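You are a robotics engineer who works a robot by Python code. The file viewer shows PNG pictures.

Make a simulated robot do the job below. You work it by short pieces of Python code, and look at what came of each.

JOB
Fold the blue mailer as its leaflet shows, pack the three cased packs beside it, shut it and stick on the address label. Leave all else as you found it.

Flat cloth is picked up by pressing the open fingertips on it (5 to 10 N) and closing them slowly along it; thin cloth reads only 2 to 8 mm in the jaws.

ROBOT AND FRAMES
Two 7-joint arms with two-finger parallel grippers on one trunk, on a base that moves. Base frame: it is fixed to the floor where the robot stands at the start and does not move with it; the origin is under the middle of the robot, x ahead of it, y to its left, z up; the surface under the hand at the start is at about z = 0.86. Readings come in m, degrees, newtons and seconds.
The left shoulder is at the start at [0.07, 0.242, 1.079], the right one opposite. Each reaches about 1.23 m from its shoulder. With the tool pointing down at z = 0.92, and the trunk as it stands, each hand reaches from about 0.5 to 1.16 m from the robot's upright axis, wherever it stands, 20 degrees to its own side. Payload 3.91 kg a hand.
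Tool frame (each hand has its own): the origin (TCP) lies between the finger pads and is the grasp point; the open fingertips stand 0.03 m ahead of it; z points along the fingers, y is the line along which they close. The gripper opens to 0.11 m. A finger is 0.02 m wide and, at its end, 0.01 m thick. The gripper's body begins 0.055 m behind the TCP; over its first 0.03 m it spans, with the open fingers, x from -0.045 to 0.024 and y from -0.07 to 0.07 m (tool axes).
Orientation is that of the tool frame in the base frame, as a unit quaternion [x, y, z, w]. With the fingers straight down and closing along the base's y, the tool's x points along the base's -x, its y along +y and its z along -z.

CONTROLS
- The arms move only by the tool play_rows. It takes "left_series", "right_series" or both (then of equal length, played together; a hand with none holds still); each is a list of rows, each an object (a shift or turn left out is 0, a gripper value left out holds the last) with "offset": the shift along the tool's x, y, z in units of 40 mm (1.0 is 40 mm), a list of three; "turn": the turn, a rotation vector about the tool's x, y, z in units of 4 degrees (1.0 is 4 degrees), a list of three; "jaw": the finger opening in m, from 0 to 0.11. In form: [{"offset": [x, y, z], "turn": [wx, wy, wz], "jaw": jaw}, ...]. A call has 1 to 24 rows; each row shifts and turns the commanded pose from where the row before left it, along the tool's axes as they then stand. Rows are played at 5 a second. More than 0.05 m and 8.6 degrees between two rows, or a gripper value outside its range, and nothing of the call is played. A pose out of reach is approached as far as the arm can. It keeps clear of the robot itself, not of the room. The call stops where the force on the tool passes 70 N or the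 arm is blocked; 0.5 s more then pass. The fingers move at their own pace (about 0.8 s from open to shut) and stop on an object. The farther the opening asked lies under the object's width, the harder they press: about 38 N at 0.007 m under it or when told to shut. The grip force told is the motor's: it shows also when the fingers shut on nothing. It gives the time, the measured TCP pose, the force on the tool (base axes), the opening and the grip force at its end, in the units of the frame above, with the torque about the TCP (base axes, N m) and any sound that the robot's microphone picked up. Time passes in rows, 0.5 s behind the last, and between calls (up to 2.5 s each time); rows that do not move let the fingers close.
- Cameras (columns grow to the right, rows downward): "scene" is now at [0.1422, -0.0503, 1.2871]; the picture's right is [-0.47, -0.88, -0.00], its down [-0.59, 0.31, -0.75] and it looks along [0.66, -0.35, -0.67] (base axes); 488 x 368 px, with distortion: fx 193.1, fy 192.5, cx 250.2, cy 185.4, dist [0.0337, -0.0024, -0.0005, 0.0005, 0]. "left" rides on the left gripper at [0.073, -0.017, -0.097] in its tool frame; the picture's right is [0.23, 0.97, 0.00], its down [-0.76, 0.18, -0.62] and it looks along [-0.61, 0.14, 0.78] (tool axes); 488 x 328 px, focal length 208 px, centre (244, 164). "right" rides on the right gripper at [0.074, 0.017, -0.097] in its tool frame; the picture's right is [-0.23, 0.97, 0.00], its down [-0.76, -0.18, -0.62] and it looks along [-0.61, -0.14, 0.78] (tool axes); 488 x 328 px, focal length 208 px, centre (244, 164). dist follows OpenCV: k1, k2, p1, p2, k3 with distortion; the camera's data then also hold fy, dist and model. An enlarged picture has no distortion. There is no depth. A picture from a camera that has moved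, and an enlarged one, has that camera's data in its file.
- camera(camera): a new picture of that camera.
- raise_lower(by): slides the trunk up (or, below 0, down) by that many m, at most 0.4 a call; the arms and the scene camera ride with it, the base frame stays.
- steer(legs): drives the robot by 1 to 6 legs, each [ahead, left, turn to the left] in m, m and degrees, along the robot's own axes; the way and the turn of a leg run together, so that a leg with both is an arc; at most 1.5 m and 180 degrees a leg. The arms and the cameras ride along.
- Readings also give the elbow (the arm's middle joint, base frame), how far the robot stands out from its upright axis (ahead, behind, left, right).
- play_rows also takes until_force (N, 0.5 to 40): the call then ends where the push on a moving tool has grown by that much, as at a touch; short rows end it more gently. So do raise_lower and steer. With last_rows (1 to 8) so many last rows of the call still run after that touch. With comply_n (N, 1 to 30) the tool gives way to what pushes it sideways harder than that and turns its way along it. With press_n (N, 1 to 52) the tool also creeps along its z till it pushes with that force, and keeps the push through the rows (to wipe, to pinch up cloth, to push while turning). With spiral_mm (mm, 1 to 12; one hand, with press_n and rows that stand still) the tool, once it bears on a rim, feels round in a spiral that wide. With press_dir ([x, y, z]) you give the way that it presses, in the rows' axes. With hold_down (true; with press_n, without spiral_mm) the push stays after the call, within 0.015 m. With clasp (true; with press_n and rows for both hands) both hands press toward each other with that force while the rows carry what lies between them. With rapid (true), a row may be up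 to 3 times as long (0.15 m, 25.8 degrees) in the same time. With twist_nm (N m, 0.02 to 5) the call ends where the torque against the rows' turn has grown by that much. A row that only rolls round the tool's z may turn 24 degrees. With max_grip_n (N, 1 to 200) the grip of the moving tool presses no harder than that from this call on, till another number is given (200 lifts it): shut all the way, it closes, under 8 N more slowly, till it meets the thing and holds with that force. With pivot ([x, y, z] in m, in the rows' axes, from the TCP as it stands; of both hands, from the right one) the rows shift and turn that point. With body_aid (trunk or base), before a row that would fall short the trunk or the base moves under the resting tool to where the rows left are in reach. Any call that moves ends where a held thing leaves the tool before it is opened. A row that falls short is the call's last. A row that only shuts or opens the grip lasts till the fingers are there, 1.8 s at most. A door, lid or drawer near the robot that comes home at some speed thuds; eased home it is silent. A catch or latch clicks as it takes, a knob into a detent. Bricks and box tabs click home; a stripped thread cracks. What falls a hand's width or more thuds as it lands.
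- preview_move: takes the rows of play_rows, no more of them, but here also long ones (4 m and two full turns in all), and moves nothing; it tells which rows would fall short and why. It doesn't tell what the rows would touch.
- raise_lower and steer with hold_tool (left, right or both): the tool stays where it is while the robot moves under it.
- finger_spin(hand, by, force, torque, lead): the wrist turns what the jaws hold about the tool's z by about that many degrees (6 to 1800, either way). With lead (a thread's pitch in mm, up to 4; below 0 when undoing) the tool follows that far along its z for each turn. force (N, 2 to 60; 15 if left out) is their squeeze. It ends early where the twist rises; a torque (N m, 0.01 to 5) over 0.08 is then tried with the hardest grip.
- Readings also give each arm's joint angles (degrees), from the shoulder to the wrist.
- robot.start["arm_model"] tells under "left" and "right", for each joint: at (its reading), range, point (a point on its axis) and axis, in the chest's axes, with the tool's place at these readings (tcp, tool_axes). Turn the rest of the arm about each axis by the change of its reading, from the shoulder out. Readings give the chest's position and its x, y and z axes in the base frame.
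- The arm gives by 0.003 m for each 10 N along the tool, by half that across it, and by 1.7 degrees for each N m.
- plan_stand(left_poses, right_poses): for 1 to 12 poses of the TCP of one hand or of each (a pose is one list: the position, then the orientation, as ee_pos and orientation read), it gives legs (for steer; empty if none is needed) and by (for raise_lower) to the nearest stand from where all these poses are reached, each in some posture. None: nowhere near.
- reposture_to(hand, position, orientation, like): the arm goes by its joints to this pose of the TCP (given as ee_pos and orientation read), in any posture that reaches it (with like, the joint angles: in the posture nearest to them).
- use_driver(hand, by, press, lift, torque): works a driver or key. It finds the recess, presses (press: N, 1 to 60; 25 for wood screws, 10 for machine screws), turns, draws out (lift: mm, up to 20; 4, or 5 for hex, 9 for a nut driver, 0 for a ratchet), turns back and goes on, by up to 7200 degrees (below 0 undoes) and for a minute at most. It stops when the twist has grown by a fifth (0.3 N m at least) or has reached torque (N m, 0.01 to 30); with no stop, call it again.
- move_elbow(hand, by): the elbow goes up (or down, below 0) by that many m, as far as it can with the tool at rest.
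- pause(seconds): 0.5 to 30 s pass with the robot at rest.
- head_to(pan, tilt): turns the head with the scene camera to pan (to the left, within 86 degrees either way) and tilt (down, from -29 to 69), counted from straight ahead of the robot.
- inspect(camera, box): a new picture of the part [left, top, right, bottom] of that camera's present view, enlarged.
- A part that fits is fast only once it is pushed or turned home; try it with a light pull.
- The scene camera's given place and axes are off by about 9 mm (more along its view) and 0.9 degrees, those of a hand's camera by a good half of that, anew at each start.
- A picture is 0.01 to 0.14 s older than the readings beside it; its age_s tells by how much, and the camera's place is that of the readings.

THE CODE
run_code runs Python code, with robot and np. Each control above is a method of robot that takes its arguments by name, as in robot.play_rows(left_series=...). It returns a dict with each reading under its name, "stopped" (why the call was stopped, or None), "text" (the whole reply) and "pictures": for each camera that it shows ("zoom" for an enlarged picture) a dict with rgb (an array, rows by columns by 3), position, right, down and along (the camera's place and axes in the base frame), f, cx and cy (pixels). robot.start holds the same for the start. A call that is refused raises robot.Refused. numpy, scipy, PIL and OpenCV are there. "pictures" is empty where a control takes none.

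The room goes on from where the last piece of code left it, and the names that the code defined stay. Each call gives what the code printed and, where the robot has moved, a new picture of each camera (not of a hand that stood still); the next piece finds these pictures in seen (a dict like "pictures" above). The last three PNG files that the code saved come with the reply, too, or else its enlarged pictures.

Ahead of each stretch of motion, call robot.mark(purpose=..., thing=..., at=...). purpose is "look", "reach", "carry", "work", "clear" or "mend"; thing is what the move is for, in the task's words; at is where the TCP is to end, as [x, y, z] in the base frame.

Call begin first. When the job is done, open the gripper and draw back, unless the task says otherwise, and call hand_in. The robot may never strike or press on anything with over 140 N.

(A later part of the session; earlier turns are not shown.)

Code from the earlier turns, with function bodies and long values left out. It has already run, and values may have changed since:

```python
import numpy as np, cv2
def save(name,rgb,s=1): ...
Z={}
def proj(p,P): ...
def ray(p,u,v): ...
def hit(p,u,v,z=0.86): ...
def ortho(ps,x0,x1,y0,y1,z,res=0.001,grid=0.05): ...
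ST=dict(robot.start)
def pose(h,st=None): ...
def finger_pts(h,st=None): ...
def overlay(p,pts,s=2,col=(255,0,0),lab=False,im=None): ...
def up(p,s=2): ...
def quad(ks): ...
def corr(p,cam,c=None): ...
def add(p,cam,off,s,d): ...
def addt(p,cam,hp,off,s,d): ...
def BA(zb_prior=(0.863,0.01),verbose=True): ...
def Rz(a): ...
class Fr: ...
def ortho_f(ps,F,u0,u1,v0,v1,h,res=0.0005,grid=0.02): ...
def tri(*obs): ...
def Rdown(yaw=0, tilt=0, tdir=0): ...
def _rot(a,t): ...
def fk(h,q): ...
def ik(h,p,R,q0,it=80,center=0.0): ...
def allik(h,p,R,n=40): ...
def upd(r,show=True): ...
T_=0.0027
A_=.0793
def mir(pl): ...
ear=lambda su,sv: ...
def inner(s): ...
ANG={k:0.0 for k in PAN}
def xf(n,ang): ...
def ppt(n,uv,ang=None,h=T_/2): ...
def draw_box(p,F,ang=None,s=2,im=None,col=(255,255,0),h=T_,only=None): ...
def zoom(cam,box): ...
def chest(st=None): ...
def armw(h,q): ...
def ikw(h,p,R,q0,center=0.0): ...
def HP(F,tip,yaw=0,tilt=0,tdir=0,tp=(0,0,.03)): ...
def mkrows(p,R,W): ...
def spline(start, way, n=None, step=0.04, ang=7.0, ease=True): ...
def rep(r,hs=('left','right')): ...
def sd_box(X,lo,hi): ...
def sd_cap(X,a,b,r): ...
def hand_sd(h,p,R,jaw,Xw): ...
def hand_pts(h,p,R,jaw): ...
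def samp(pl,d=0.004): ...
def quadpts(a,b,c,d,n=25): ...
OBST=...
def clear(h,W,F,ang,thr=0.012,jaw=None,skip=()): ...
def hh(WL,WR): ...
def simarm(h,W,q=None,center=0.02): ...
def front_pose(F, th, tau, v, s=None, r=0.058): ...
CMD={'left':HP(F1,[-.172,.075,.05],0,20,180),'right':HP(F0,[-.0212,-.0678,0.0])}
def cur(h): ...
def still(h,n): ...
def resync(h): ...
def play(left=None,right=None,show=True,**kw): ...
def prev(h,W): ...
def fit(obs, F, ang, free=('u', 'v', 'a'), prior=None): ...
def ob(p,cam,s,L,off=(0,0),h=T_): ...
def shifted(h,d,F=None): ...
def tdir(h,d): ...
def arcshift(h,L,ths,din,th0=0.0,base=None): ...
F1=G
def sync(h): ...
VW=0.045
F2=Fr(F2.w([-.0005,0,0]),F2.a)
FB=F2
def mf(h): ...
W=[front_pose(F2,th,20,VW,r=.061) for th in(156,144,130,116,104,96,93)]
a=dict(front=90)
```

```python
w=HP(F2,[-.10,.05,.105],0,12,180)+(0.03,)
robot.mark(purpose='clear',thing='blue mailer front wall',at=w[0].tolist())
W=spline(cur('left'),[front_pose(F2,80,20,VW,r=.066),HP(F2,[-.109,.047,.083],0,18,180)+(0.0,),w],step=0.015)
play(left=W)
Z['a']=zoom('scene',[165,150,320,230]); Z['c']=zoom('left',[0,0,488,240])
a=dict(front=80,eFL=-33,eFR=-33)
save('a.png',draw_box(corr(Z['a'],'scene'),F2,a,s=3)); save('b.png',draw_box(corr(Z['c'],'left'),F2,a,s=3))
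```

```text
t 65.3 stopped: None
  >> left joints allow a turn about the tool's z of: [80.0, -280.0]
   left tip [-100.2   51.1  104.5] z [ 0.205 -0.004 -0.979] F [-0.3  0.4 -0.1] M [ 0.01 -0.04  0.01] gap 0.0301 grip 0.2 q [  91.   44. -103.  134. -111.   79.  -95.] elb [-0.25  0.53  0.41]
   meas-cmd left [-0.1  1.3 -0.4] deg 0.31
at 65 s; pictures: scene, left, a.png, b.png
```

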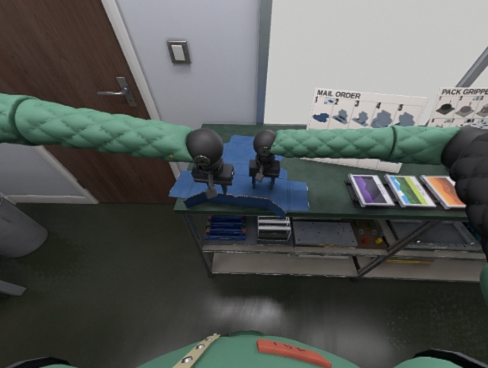

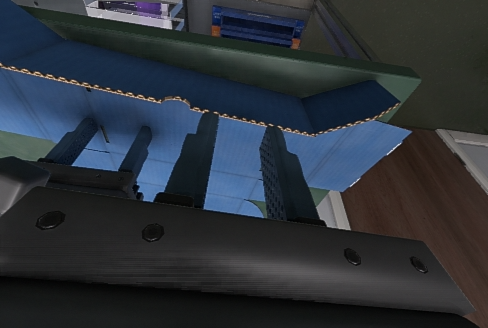

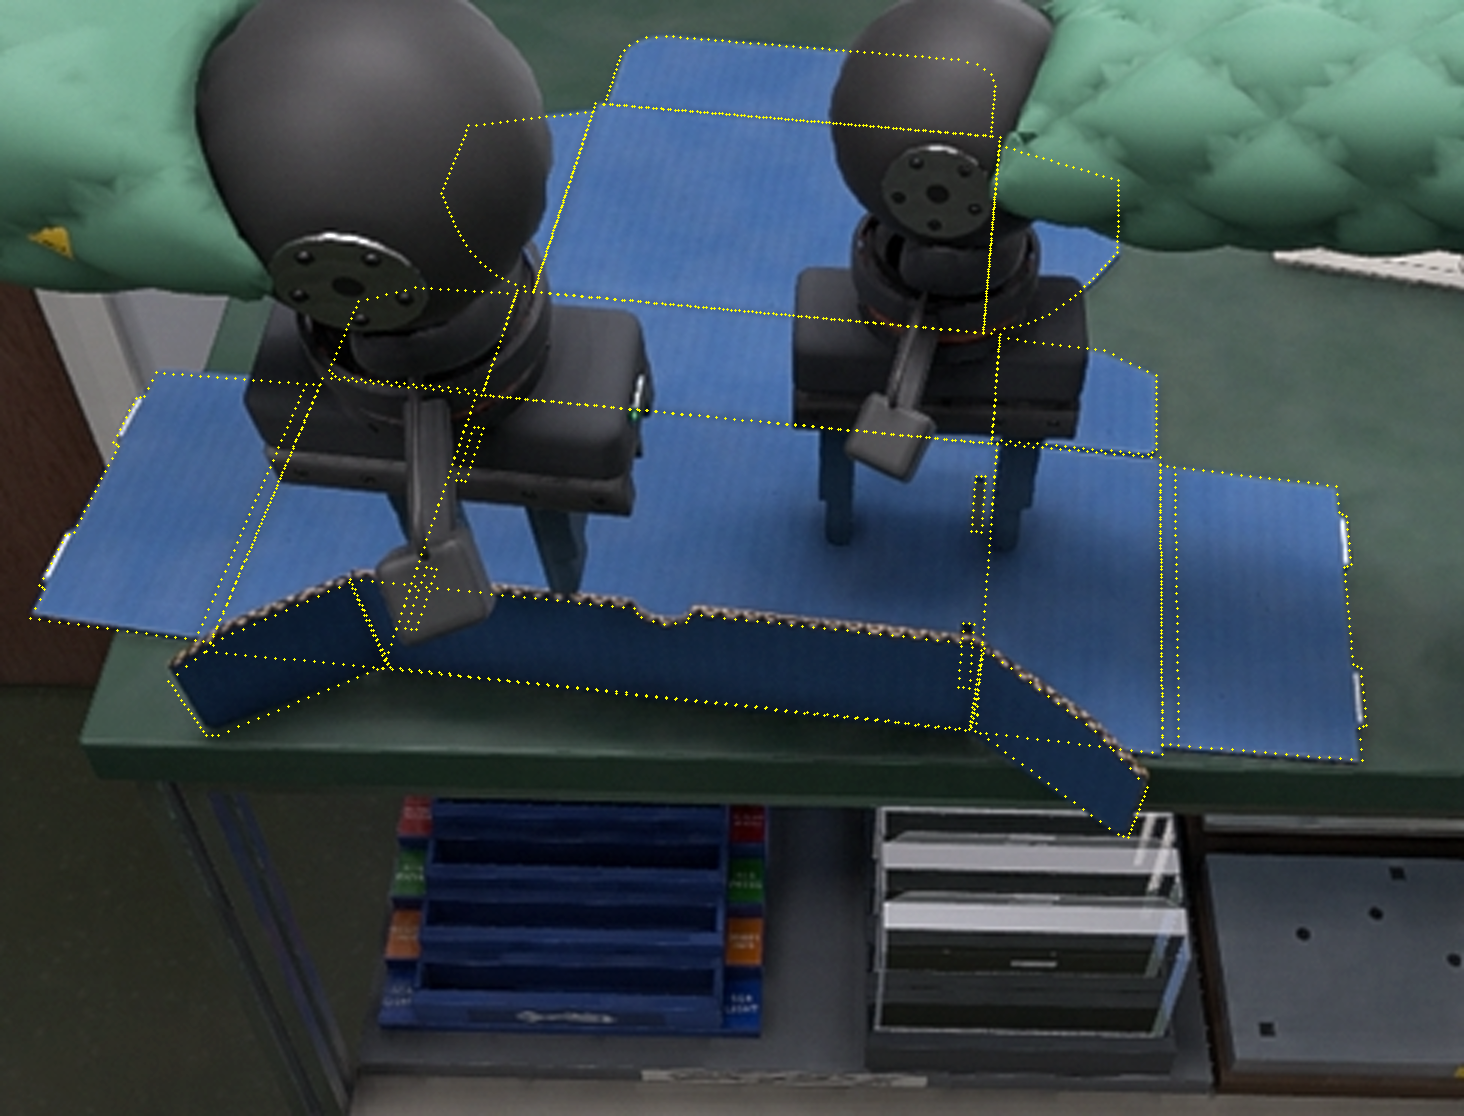

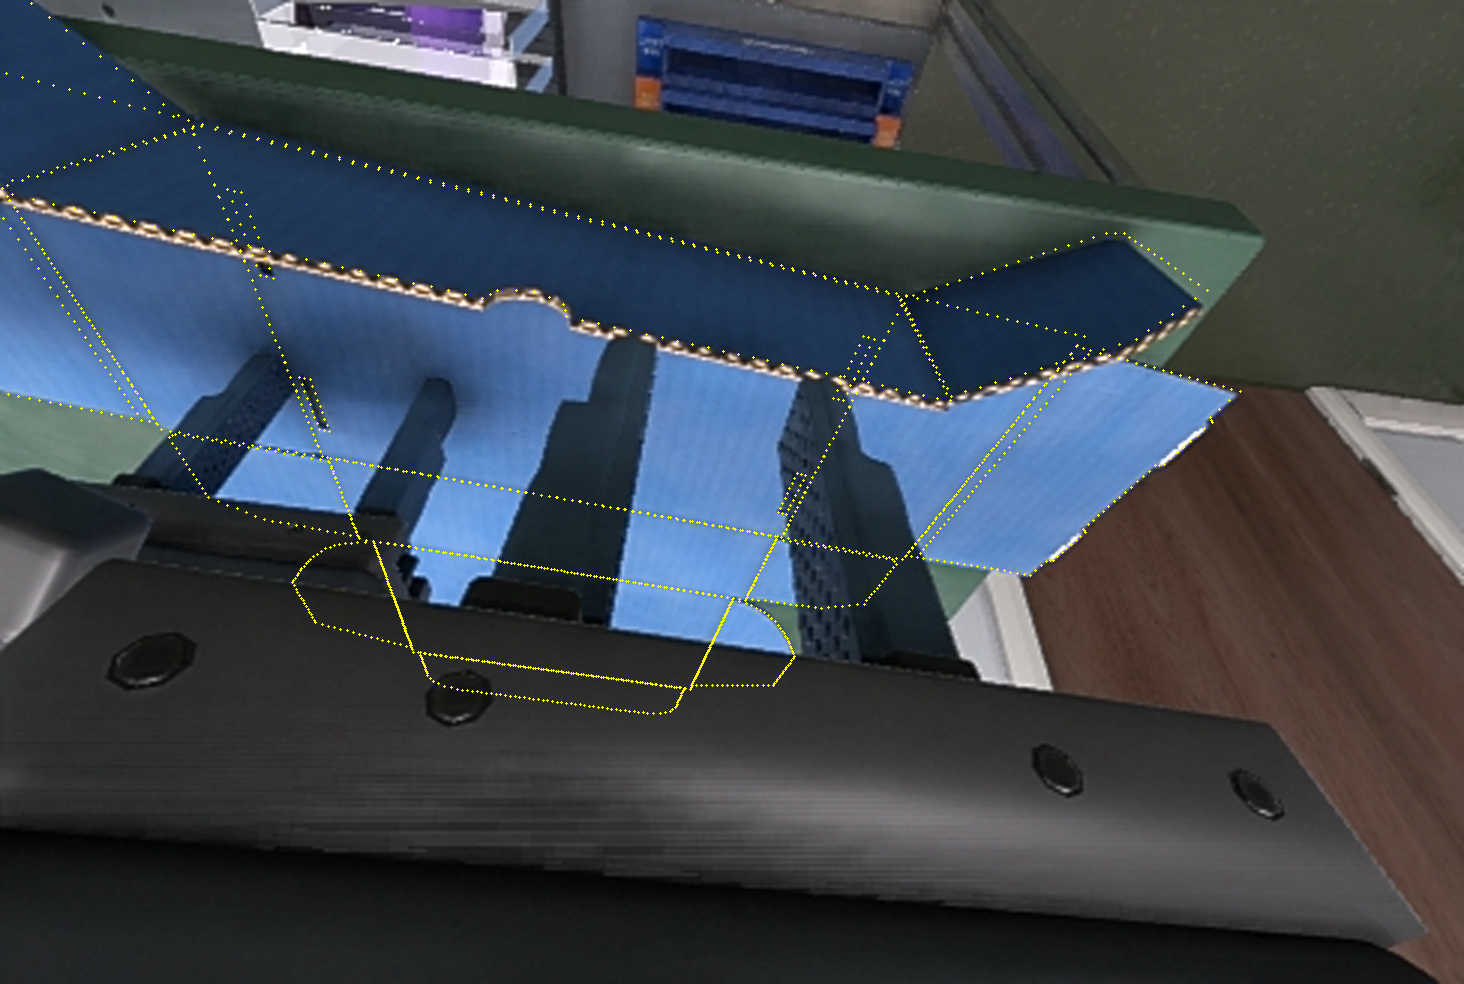

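```python
ANG.update(front=81,eFL=-30,eFR=-33)
wL=HP(F2,[.008,.055,T_+.003])+(0.09,)
WL=spline(cur('left'),[HP(F2,[-.04,.054,.10],0,5,180)+(0.07,),HP(F2,[.003,.055,.05])+(0.09,),wL],step=0.03)
resync('right'); CMD['right']=(CMD['right'][0],HP(F1,[0,0,0])[1])
TPR=(0,-.055,.03)
wR=HP(F2,[.112,-.1925-.006,.003],0,2.7,-90,tp=TPR)+(0.11,)
WR=spline(cur('right'),[shifted('right',[.004,-.002,.025])[:2]+(0.06,),HP(F2,[.10,-.196,.022],0,2.7,-90,tp=TPR)+(0.11,),wR],step=0.025)
n=max(len(WL),len(WR)); print(len(WL),len(WR))
for w in WL: 
    c=clear('left',w,F2,ANG,skip=('floor',))
    if c: print(c)
robot.mark(purpose='reach',thing='blue mailer back ear',at=wR[0].tolist())
play(left=WL,right=WR)
sync('left'); play(left=still('left',4),press_n=30,hold_down=True)
Z['b']=zoom('right',[80,60,330,220]); Z['a']=zoom('scene',[165,135,320,230])
save('a.png',np.hstack([draw_box(corr(Z['b'],'right'),F2),draw_box(corr(Z['a'],'scene'),F2)[:656]]))
def tp_l(h,tp): p,R=pose(h); return (FB.l(p+R@np.array(tp))*1e3).round(1)
print(tp_l('right',TPR),tp_l('right',(0,.055,.03)))
```

```text
7 7
{'f+:oL': 10.0}
t 67.3 stopped: None
  >> left joints allow a turn about the tool's z of: [60.0, -290.0]
  >> right joints allow a turn about the tool's z of: [100.0, -240.0]
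   left tip [ 9.9 53.8  6.6] z [ 0.002 -0.002 -1.   ] F [-0.   0.3 -0.7] M [-0.04 -0.01  0.02] gap 0.0898 grip 0.1 q [  85.   37. -105.  112. -101.   75. -111.] elb [-0.21  0.49  0.37]
   right tip [ 109.4 -145.7    2.4] z [-0.001  0.036 -0.999] F [1.  0.6 3.5] M [-0.16  0.    0.  ] gap 0.1098 grip 0.1 q [ 78.  41. -95. 104.  78. -78.  72.] elb [-0.09 -0.61  0.32]
   meas-cmd left [ 1.8 -1.2  0.9] deg 0.20
   meas-cmd right [-2.6 -1.8 -3.2] deg 0.62
t 68.3 stopped: None
   left_mean force: [-0.52, 0.62, 16.24]
   right_mean force: [0.62, 0.03, 1.37]
  >> left joints allow a turn about the tool's z of: [60.0, -290.0]
   left tip [ 8.7 54.7  2.2] z [ 0.004 -0.001 -1.   ] F [-2.4  0.4 28.4] M [ 0.11  0.11 -0.01] gap 0.0898 grip 0.0 q [  85.   37. -105.  111. -101.   75. -111.] elb [-0.21  0.49  0.37]
   meas-cmd left [-1.2  0.9  8.5] deg 0.28
[ 110.2 -200.5   -0. ] [109.7 -90.6   4.3]
at 68 s; pictures: scene, right, left, a.png
```

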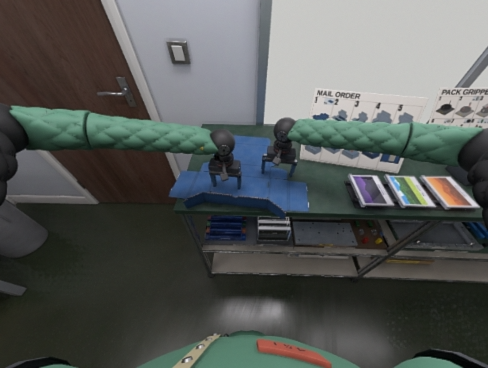

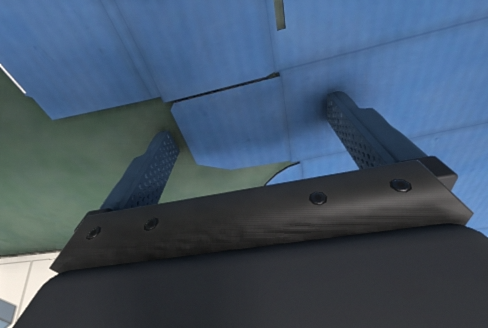

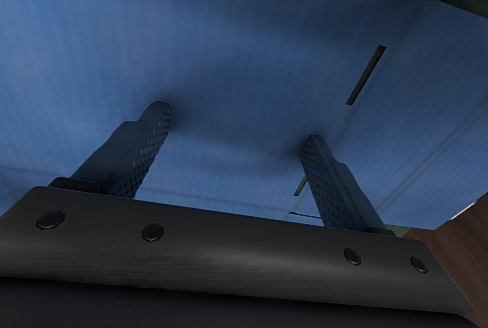

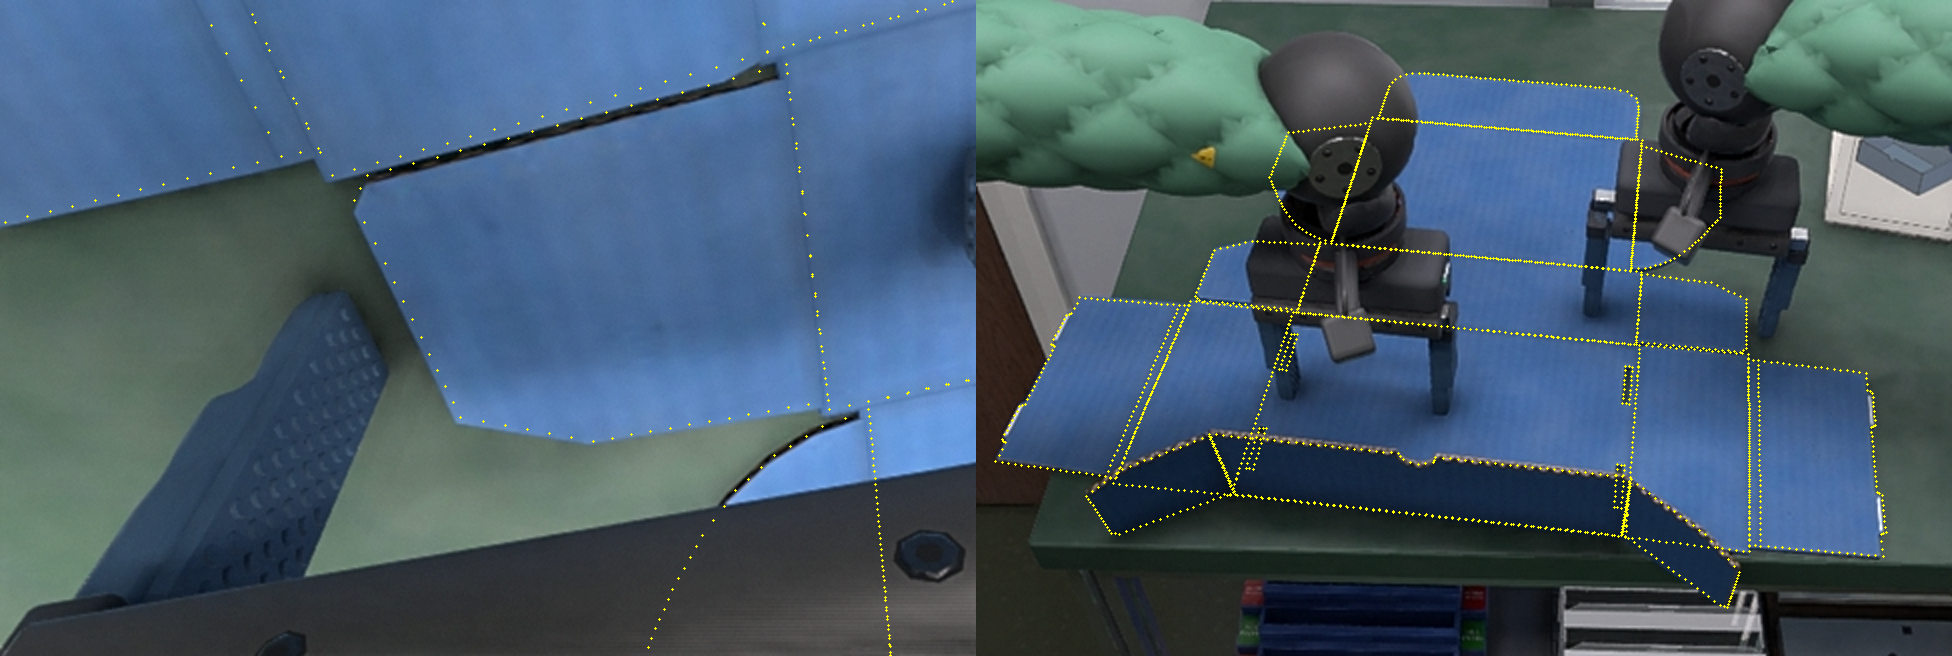

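```python
sync('right')
robot.mark(purpose='work',thing='blue mailer back ear',at=HP(F2,[.112,-.118,.05])[0].tolist())
W=[shifted('right',[0,.003,0]),shifted('right',[0,.0055,0]),shifted('right',[0,.0065,0])]; W+=[W[-1]]*3
r=play(right=W,press_n=7,press_dir=tdir('right',[0,1,0]),hold_down=True); print(tp_l('right',TPR),mf('right'))
Z['b']=zoom('right',[120,100,220,170]); save('a.png',up(Z['b']))
```

```text
t 69.8 stopped: None
   left_mean force: [-3.66, 3.46, 30.51]
   right_mean force: [-0.61, -1.09, 1.54]
  >> right joints allow a turn about the tool's z of: [100.0, -240.0]
   right tip [ 110.7 -137.5    2.9] z [ 0.002  0.035 -0.999] F [-1.3 -5.   1.4] M [-0.29  0.05 -0.17] gap 0.1101 grip 0.2 q [ 78.  40. -95. 103.  78. -78.  72.] elb [-0.08 -0.6   0.32]
   meas-cmd right [ 0.7 -0.8  0.8] deg 0.72
[ 110.8 -192.4    1. ] [-0.17 -1.24  1.54]
at 70 s; pictures: scene, right, a.png
```

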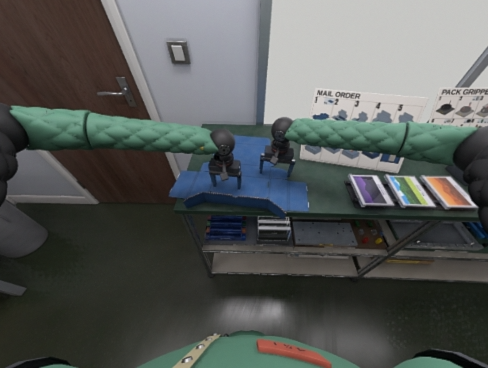

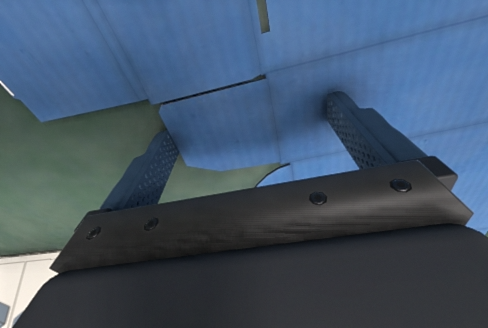

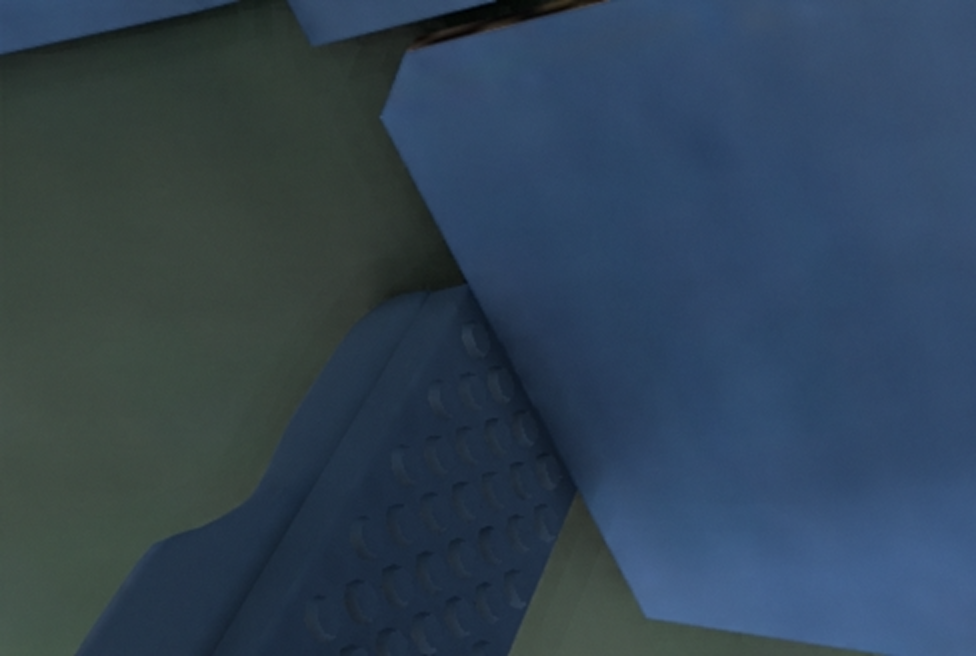

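```python
W=arcshift('right',.0745,[0,1,4,9,15,22,29,36,42,45],[0,1,0])
r=play(right=W,press_n=8,press_dir=tdir('right',[0,1,0]),hold_down=True); print(tp_l('right',TPR))
Z['b']=zoom('right',[80,40,330,220]); Z['a']=zoom('scene',[235,135,320,200])
a=dict(ANG,eBR=45)
save('a.png',np.hstack([draw_box(corr(Z['b'],'right'),F2,a),draw_box(corr(Z['a'],'scene'),F2,a)[:656]]))
```

```text
t 72.2 stopped: None
  >> right joints allow a turn about the tool's z of: [100.0, -240.0]
   right tip [ 110.2 -115.1   54.4] z [-0.002  0.04  -0.999] F [-0.2 -0.1 -0.9] M [ 0.02 -0.02 -0.03] gap 0.1101 grip 0.0 q [ 80.  38. -92. 104.  81. -82.  74.] elb [-0.07 -0.59  0.34]
   meas-cmd right [ 0.3 -0.  -0.4] deg 0.45
[ 110.4 -170.1   52.2]
at 72 s; pictures: scene, right, a.png
```

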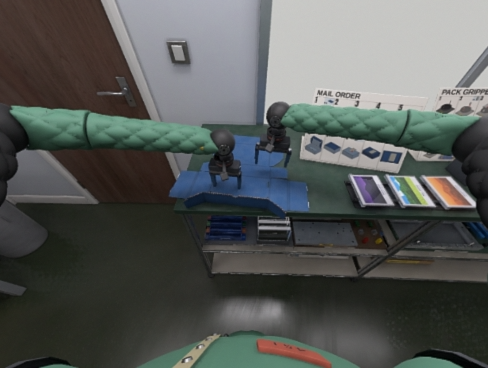

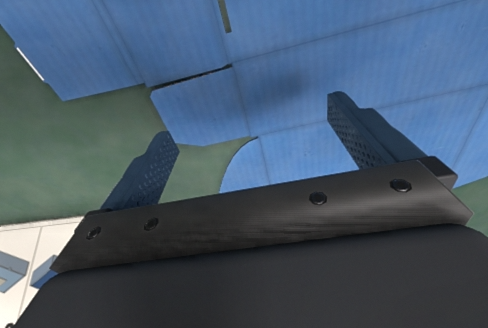

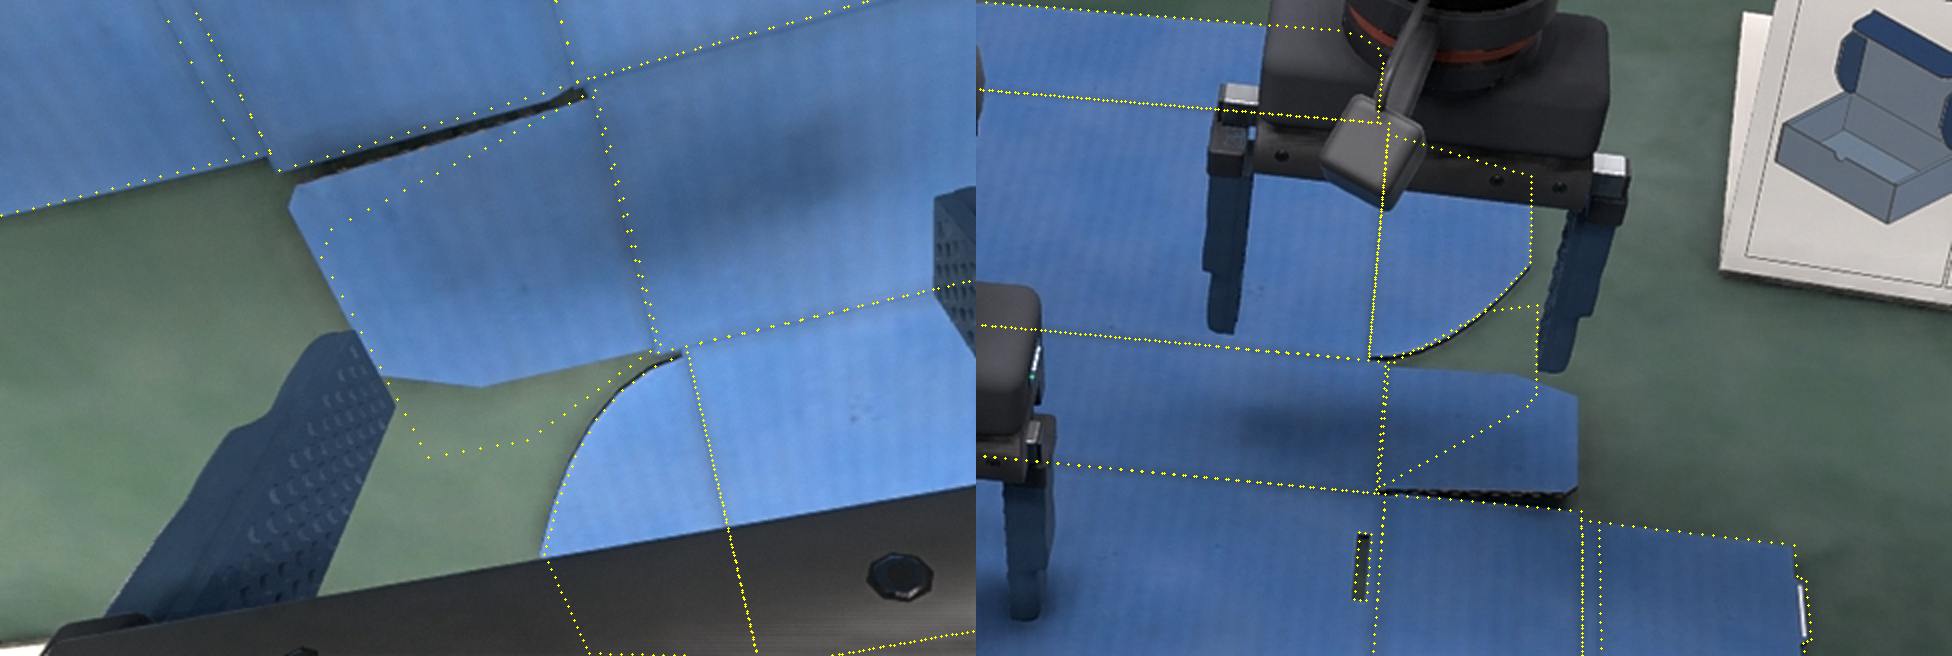

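```python
O=ob(Z['a'],'scene',2,[('eBR',(.134,-.1925),(1578,398)),('eBR',(.0855,-.1925),(1578,486)),('eBR',(.1475,-.168),(1518,375)),('iR',(.0735,-.272),(1794,546)),('floor',(.042,-.1144),(1361,567)),('oR',(.0805,-.194),(1581,512)),('back',(.1523,-.11),(1368,357))],off=(976,0))
O+=ob(Z['b'],'right',2,[('eBR',(.0855,-.1925),(288,207)),('eBR',(.082,-.1885),(297,185)),('eBR',(.1475,-.168),(484,386)),('oR',(.0805,-.194),(281,172))])
G,a=fit(O,F2,ANG,free=('u','v','a','eBR','back'))
print(ppt('eBR',(.11,-.1925),a,h=0))
```

```text
fit {'u': np.float64(1.7), 'v': np.float64(0.7), 'a': np.float64(-0.4), 'eBR': np.float64(6.0), 'back': np.float64(-0.8)} rms mm 0.56 in F0 [-91.9  69.1   0. ] -7.46
[ 0.11008288 -0.19223531  0.00735792]
at 72 s; pictures: none, as the robot has not moved
```

```python
F2=Fr(F2.w([.0012,.0005,0]),F2.a+np.radians(-.3)); FB=F2; ANG['eBR']=6
def Rax(ax,deg): return _rot(np.array(ax,float)/np.linalg.norm(ax),np.radians(deg))
def ear_lift(th,tau,s,away=0,u=.112,g=.11):
    E=ppt('eBR',(u,-.1925),dict(eBR=th),h=0)
    Rl=Rax([1,0,0],tau)@Rax([0,1,0],away)@np.diag([-1.,1,-1]); R=F2.R@Rl
    return (F2.w(E)-R@np.array([0,-g/2,.03-s]),R,g)
def rot_about(w,F,pt,ax,deg):
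    Rr=Rax(F.R@np.array(ax,float),deg); c=F.w(pt); return (c+Rr@(w[0]-c),Rr@w[1])+tuple(w[2:])
for away in (45,55):
    pin=HP(F2,[.105,-.118,.043],0,away,0)+(0.0,)
    W=spline(cur('right'),[ear_lift(6,22,.004),ear_lift(42,5,.012),pin])+[rot_about(pin,F2,[A_,0,T_/2],[0,-1,0],t) for t in range(5,95,5)]
    Q=simarm('right',W); print(Q[-19].round(),Q[-1].round())
    _,_,pts=armw('right',Q[-19]); print('forearm-leaflet',sd_cap(OBST['leaflet'],pts[3],pts[5],.06).min().round(3))
    for t in(0,45,92):
        w=rot_about(pin,F2,[A_,0,T_/2],[0,-1,0],t); print(t,clear('right',w[:2]+(.003,),F2,dict(ANG,back=t,eBR=90),skip=('eBR',)),hh(cur('left'),w))
    w2=rot_about(w,F2,[A_,-.118,0],[0,0,1],30); print('ear120',(F2.l(w2[0]+w2[1][:,2]*.03)).round(3),clear('right',w2[:2]+(.003,),F2,dict(ANG,back=92,eBR=120),skip=('eBR',)),hh(cur('left'),w2))
    prev('right',W)
print(ppt('eBR',(.11,-.1925),dict(back=90,eBR=120)))
```

```text
right err max 0.0000 qmin [  66.   28.  -97.   75.   19. -102.   56.] qmax [ 83.  46. -84. 126. 121. -67.  97.]
[  79.   28.  -96.   75.  121. -102.   56.] [ 66.  41. -94. 126.  19. -90.  97.]
forearm-leaflet 0.077
0 {} 111
45 {} 58
92 {'cam:front': 6.6} 55
ear120 [ 0.042 -0.139  0.026] {'cam:eFR': 5.1} 106
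right preview: every row is in reach
right err max 0.0000 qmin [  70.   26.  -97.   69.   33. -109.   54.] qmax [ 82.  46. -83. 124. 128. -67.  96.]
[  78.   26.  -97.   69.  128. -109.   54.] [ 71.  41. -95. 124.  33. -86.  96.]
forearm-leaflet 0.056
0 {} 121
45 {} 59
92 {'cam:front': 0.0, 'cam:eFR': 7.7} 55
ear120 [ 0.042 -0.139  0.026] {} 97
right preview: every row is in reach
[ 0.01478111 -0.08075     0.03205   ]
at 72 s; pictures: scene
```

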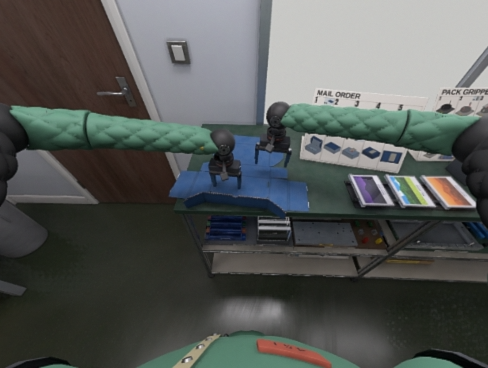

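```python
sync('right')
e0=ear_lift(6,22,.004); out=F2.R@np.array([0,-.006,0])
pre=[(e0[0]+out*1.3+[0,0,.03],ear_lift(6,14,.004)[1],.11),(e0[0]+out+[0,0,.0008],e0[1],.11)]
robot.mark(purpose='reach',thing='blue mailer back ear',at=e0[0].tolist())
play(right=spline(cur('right'),pre,step=0.015)); print(tp_l('right',TPR))
Z['b']=zoom('right',[100,70,260,180]); save('a.png',draw_box(corr(Z['b'],'right'),F2))
```

```text
t 73.8 stopped: None
  >> right joints allow a turn about the tool's z of: [110.0, -230.0]
   right tip [ 112.4 -148.2   24.4] z [ 0.002  0.368 -0.93 ] F [ 0.7 -0.5 -0.2] M [ 0.01  0.01 -0.01] gap 0.1101 grip 0.1 q [ 73.  48. -87. 106.  85. -64.  64.] elb [-0.13 -0.67  0.3 ]
   meas-cmd right [ 0.3 -2.2 -1. ] deg 0.42
[ 112.5 -199.3    4.1]
at 74 s; pictures: scene, right, a.png
```

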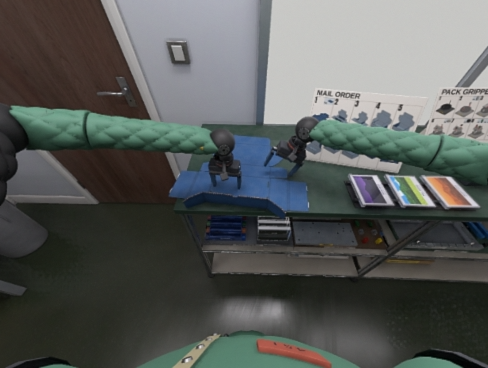

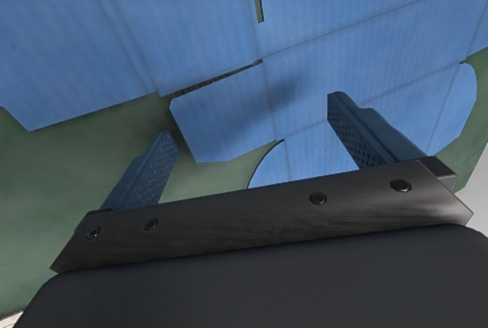

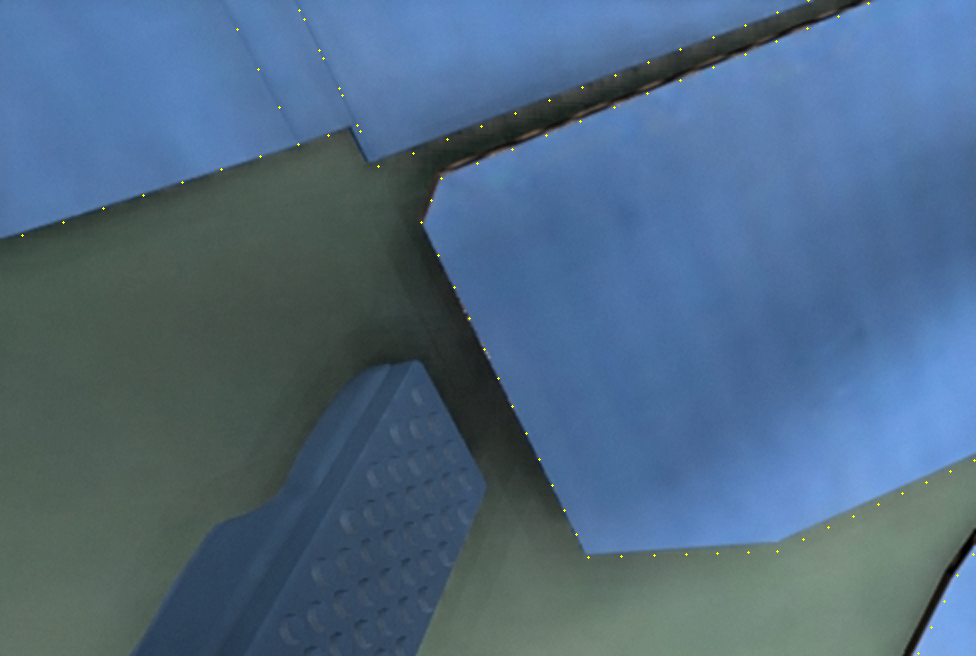

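```python
sync('right')
def off(w,d,F=None): return (w[0]+(F or FB).R@np.array(d,float),)+tuple(w[1:])
robot.mark(purpose='work',thing='blue mailer back ear',at=HP(F2,[.117,-.118,.045],0,58,0)[0].tolist())
W=[off(ear_lift(6,22,.0048),[0,-.002,0]),off(ear_lift(6,22,.0048),[0,.0012,0])]+[off(ear_lift(*a),[0,.001,0]) for a in((9,22,.006,0),(14,22,.008,0),(21,20,.010,4),(29,16,.012,10),(36,11,.013,16),(42,6,.014,22))]
play(right=W); print(tp_l('right',TPR))
Z['b']=zoom('right',[80,40,330,220]); Z['a']=zoom('scene',[235,125,330,200])
a=dict(ANG,eBR=42)
save('a.png',np.hstack([draw_box(corr(Z['b'],'right'),F2,a),draw_box(corr(Z['a'],'scene'),F2,a)[:656]]))
```

```text
t 76.2 stopped: None
  >> right joints allow a turn about the tool's z of: [110.0, -230.0]
   right tip [ 106.7 -118.    45.9] z [-0.378  0.087 -0.922] F [-0.  -1.   0.7] M [-0.06  0.04 -0.08] gap 0.1101 grip 0.1 q [ 78.  36. -90.  92. 102. -88.  62.] elb [-0.06 -0.57  0.32]
   meas-cmd right [ 0.1 -0.5  2.9] deg 0.64
[ 107.1 -172.7   40.6]
at 76 s; pictures: scene, right, a.png
```

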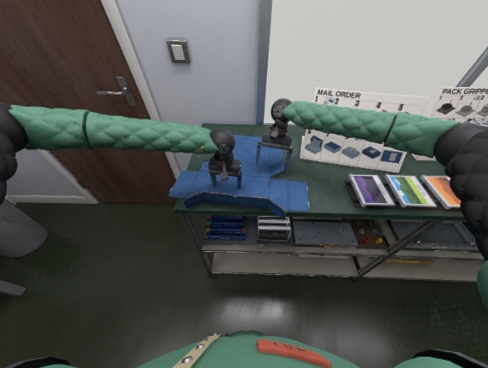

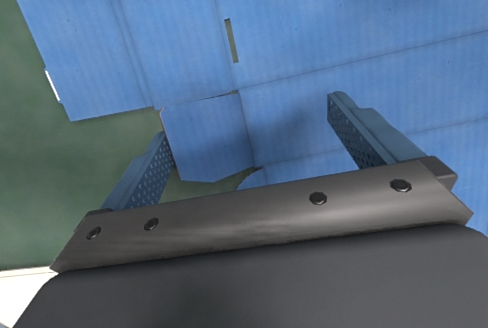

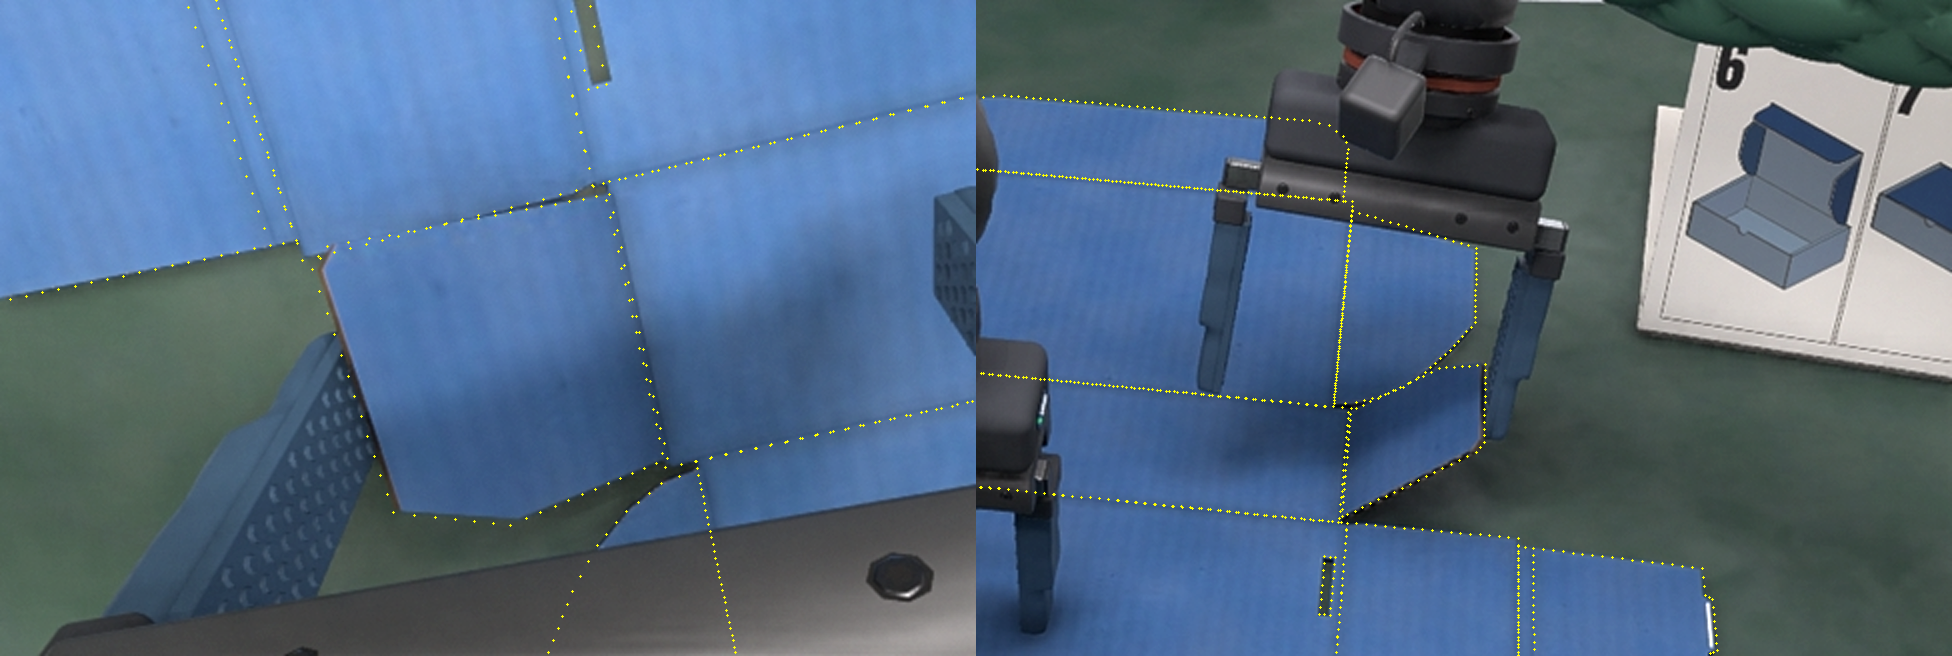

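```python
pin=HP(F2,[.116,-.118,.043],0,58,0)+(0.012,)
W=spline(cur('right'),[pin],ang=6.5); W=W+[pin[:2]+(0.0,)]*2
prev('right',W); play(right=W)
Z['b']=zoom('right',[80,20,380,220]); Z['a']=zoom('scene',[225,105,345,200])
a=dict(ANG,eBR=90)
save('a.png',np.hstack([draw_box(corr(Z['b'],'right'),F2,a),draw_box(corr(Z['a'],'scene'),F2,a)[:656]]))
_,_,pts=armw('right',ST['right_joint angles']); print('forearm-leaflet',sd_cap(OBST['leaflet'],pts[3],pts[5],.05).min().round(3))
```

```text
right preview: every row is in reach
t 79.2 stopped: None
   left_mean force: [-3.72, 1.45, 29.52]
   right_mean force: [-0.09, -0.79, 1.16]
  >> right joints allow a turn about the tool's z of: [140.0, -220.0]
   right tip [ 116.1 -117.3   44.3] z [-0.851 -0.002 -0.525] F [-0.1  0.2  3.6] M [-0.01  0.08  0.05] gap 0.0022 grip 37.4 q [  78.   25.  -97.   67.  130. -112.   54.] elb [-0.03 -0.47  0.3 ]
   meas-cmd right [0.2 0.8 1.2] deg 0.39
forearm-leaflet 0.064
at 79 s; pictures: scene, right, a.png
```

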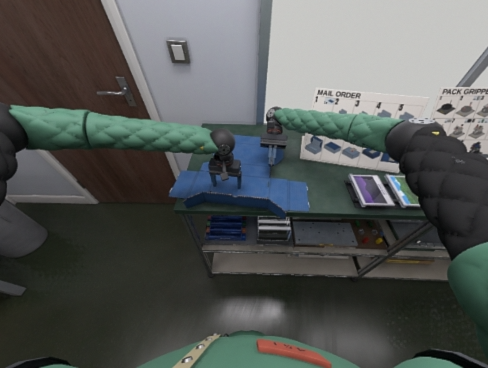

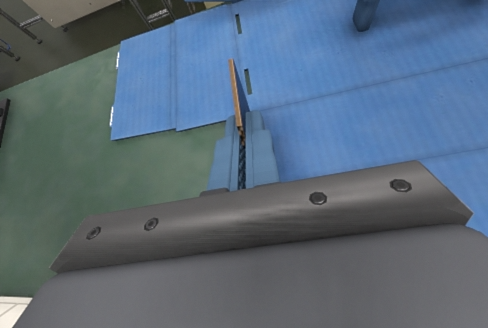

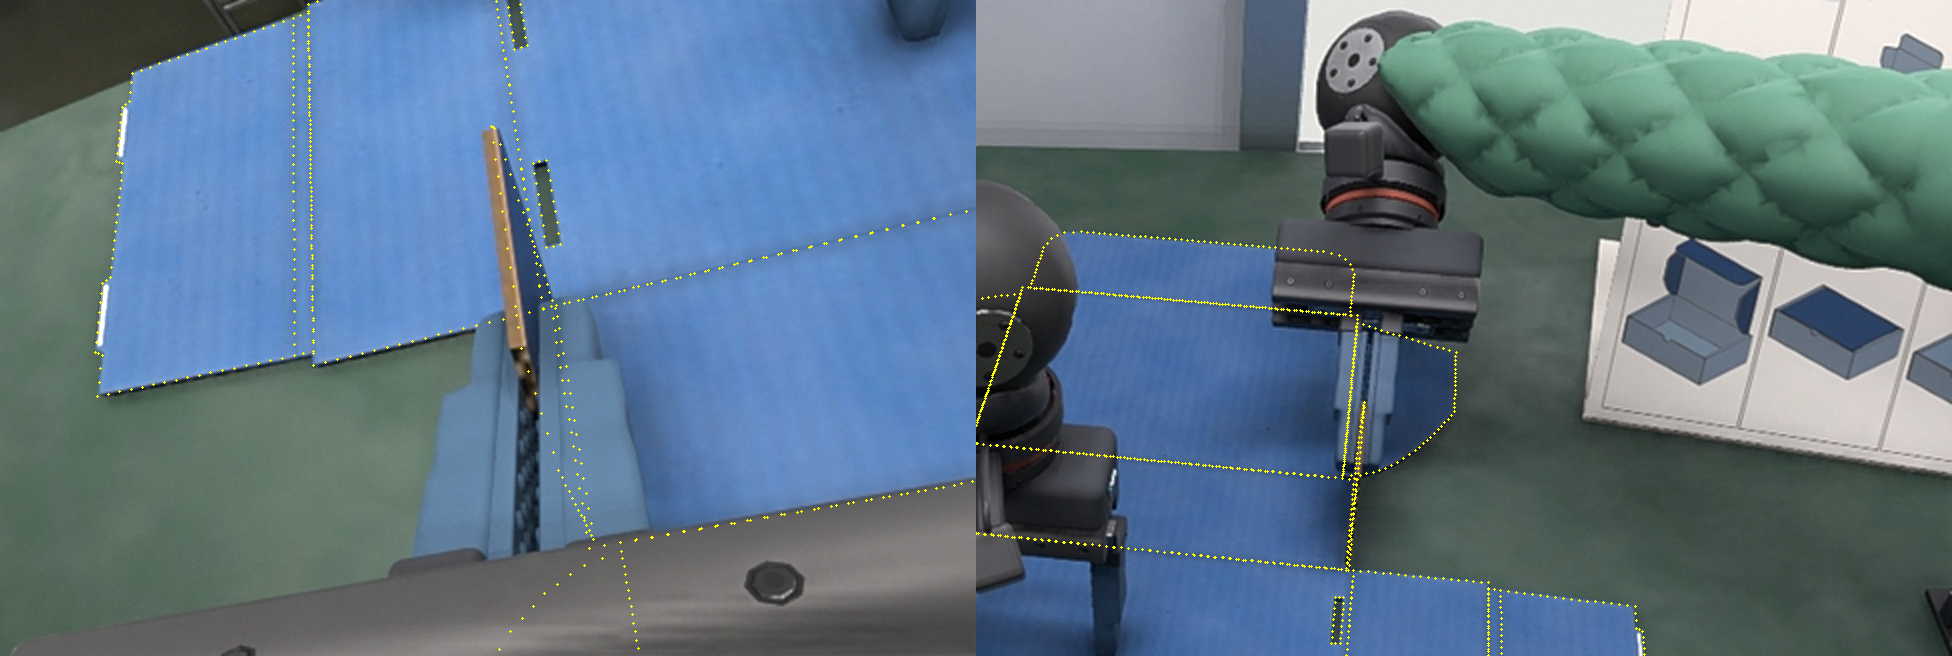

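```python
P0=cur('right')[:2]+(None,)
HB=[A_,0,.0018]
sw=lambda t: rot_about(P0,F2,HB,[0,-1,0],t)
robot.mark(purpose='work',thing='blue mailer back wall',at=sw(90)[0].tolist())
play(right=[sw(t) for t in(2,6,12,18,25,32,39,45,49)])
Z['a']=zoom('scene',[165,85,345,220]); a=dict(ANG,eBR=90,back=49)
save('a.png',draw_box(corr(Z['a'],'scene'),F2,a,s=3))
```

```text
t 81.3 stopped: None
  >> right joints allow a turn about the tool's z of: [100.0, -240.0]
   right tip [  73.8 -116.3   57.5] z [-0.148  0.    -0.989] F [ 8.3 -1.2  1.5] M [-0.09 -0.32  0.03] gap 0.0022 grip 38.0 q [  87.   37. -100.  104.   93.  -81.   74.] elb [-0.06 -0.58  0.38]
   meas-cmd right [1.2 1.7 1. ] deg 0.48
at 81 s; pictures: scene, right, a.png
```

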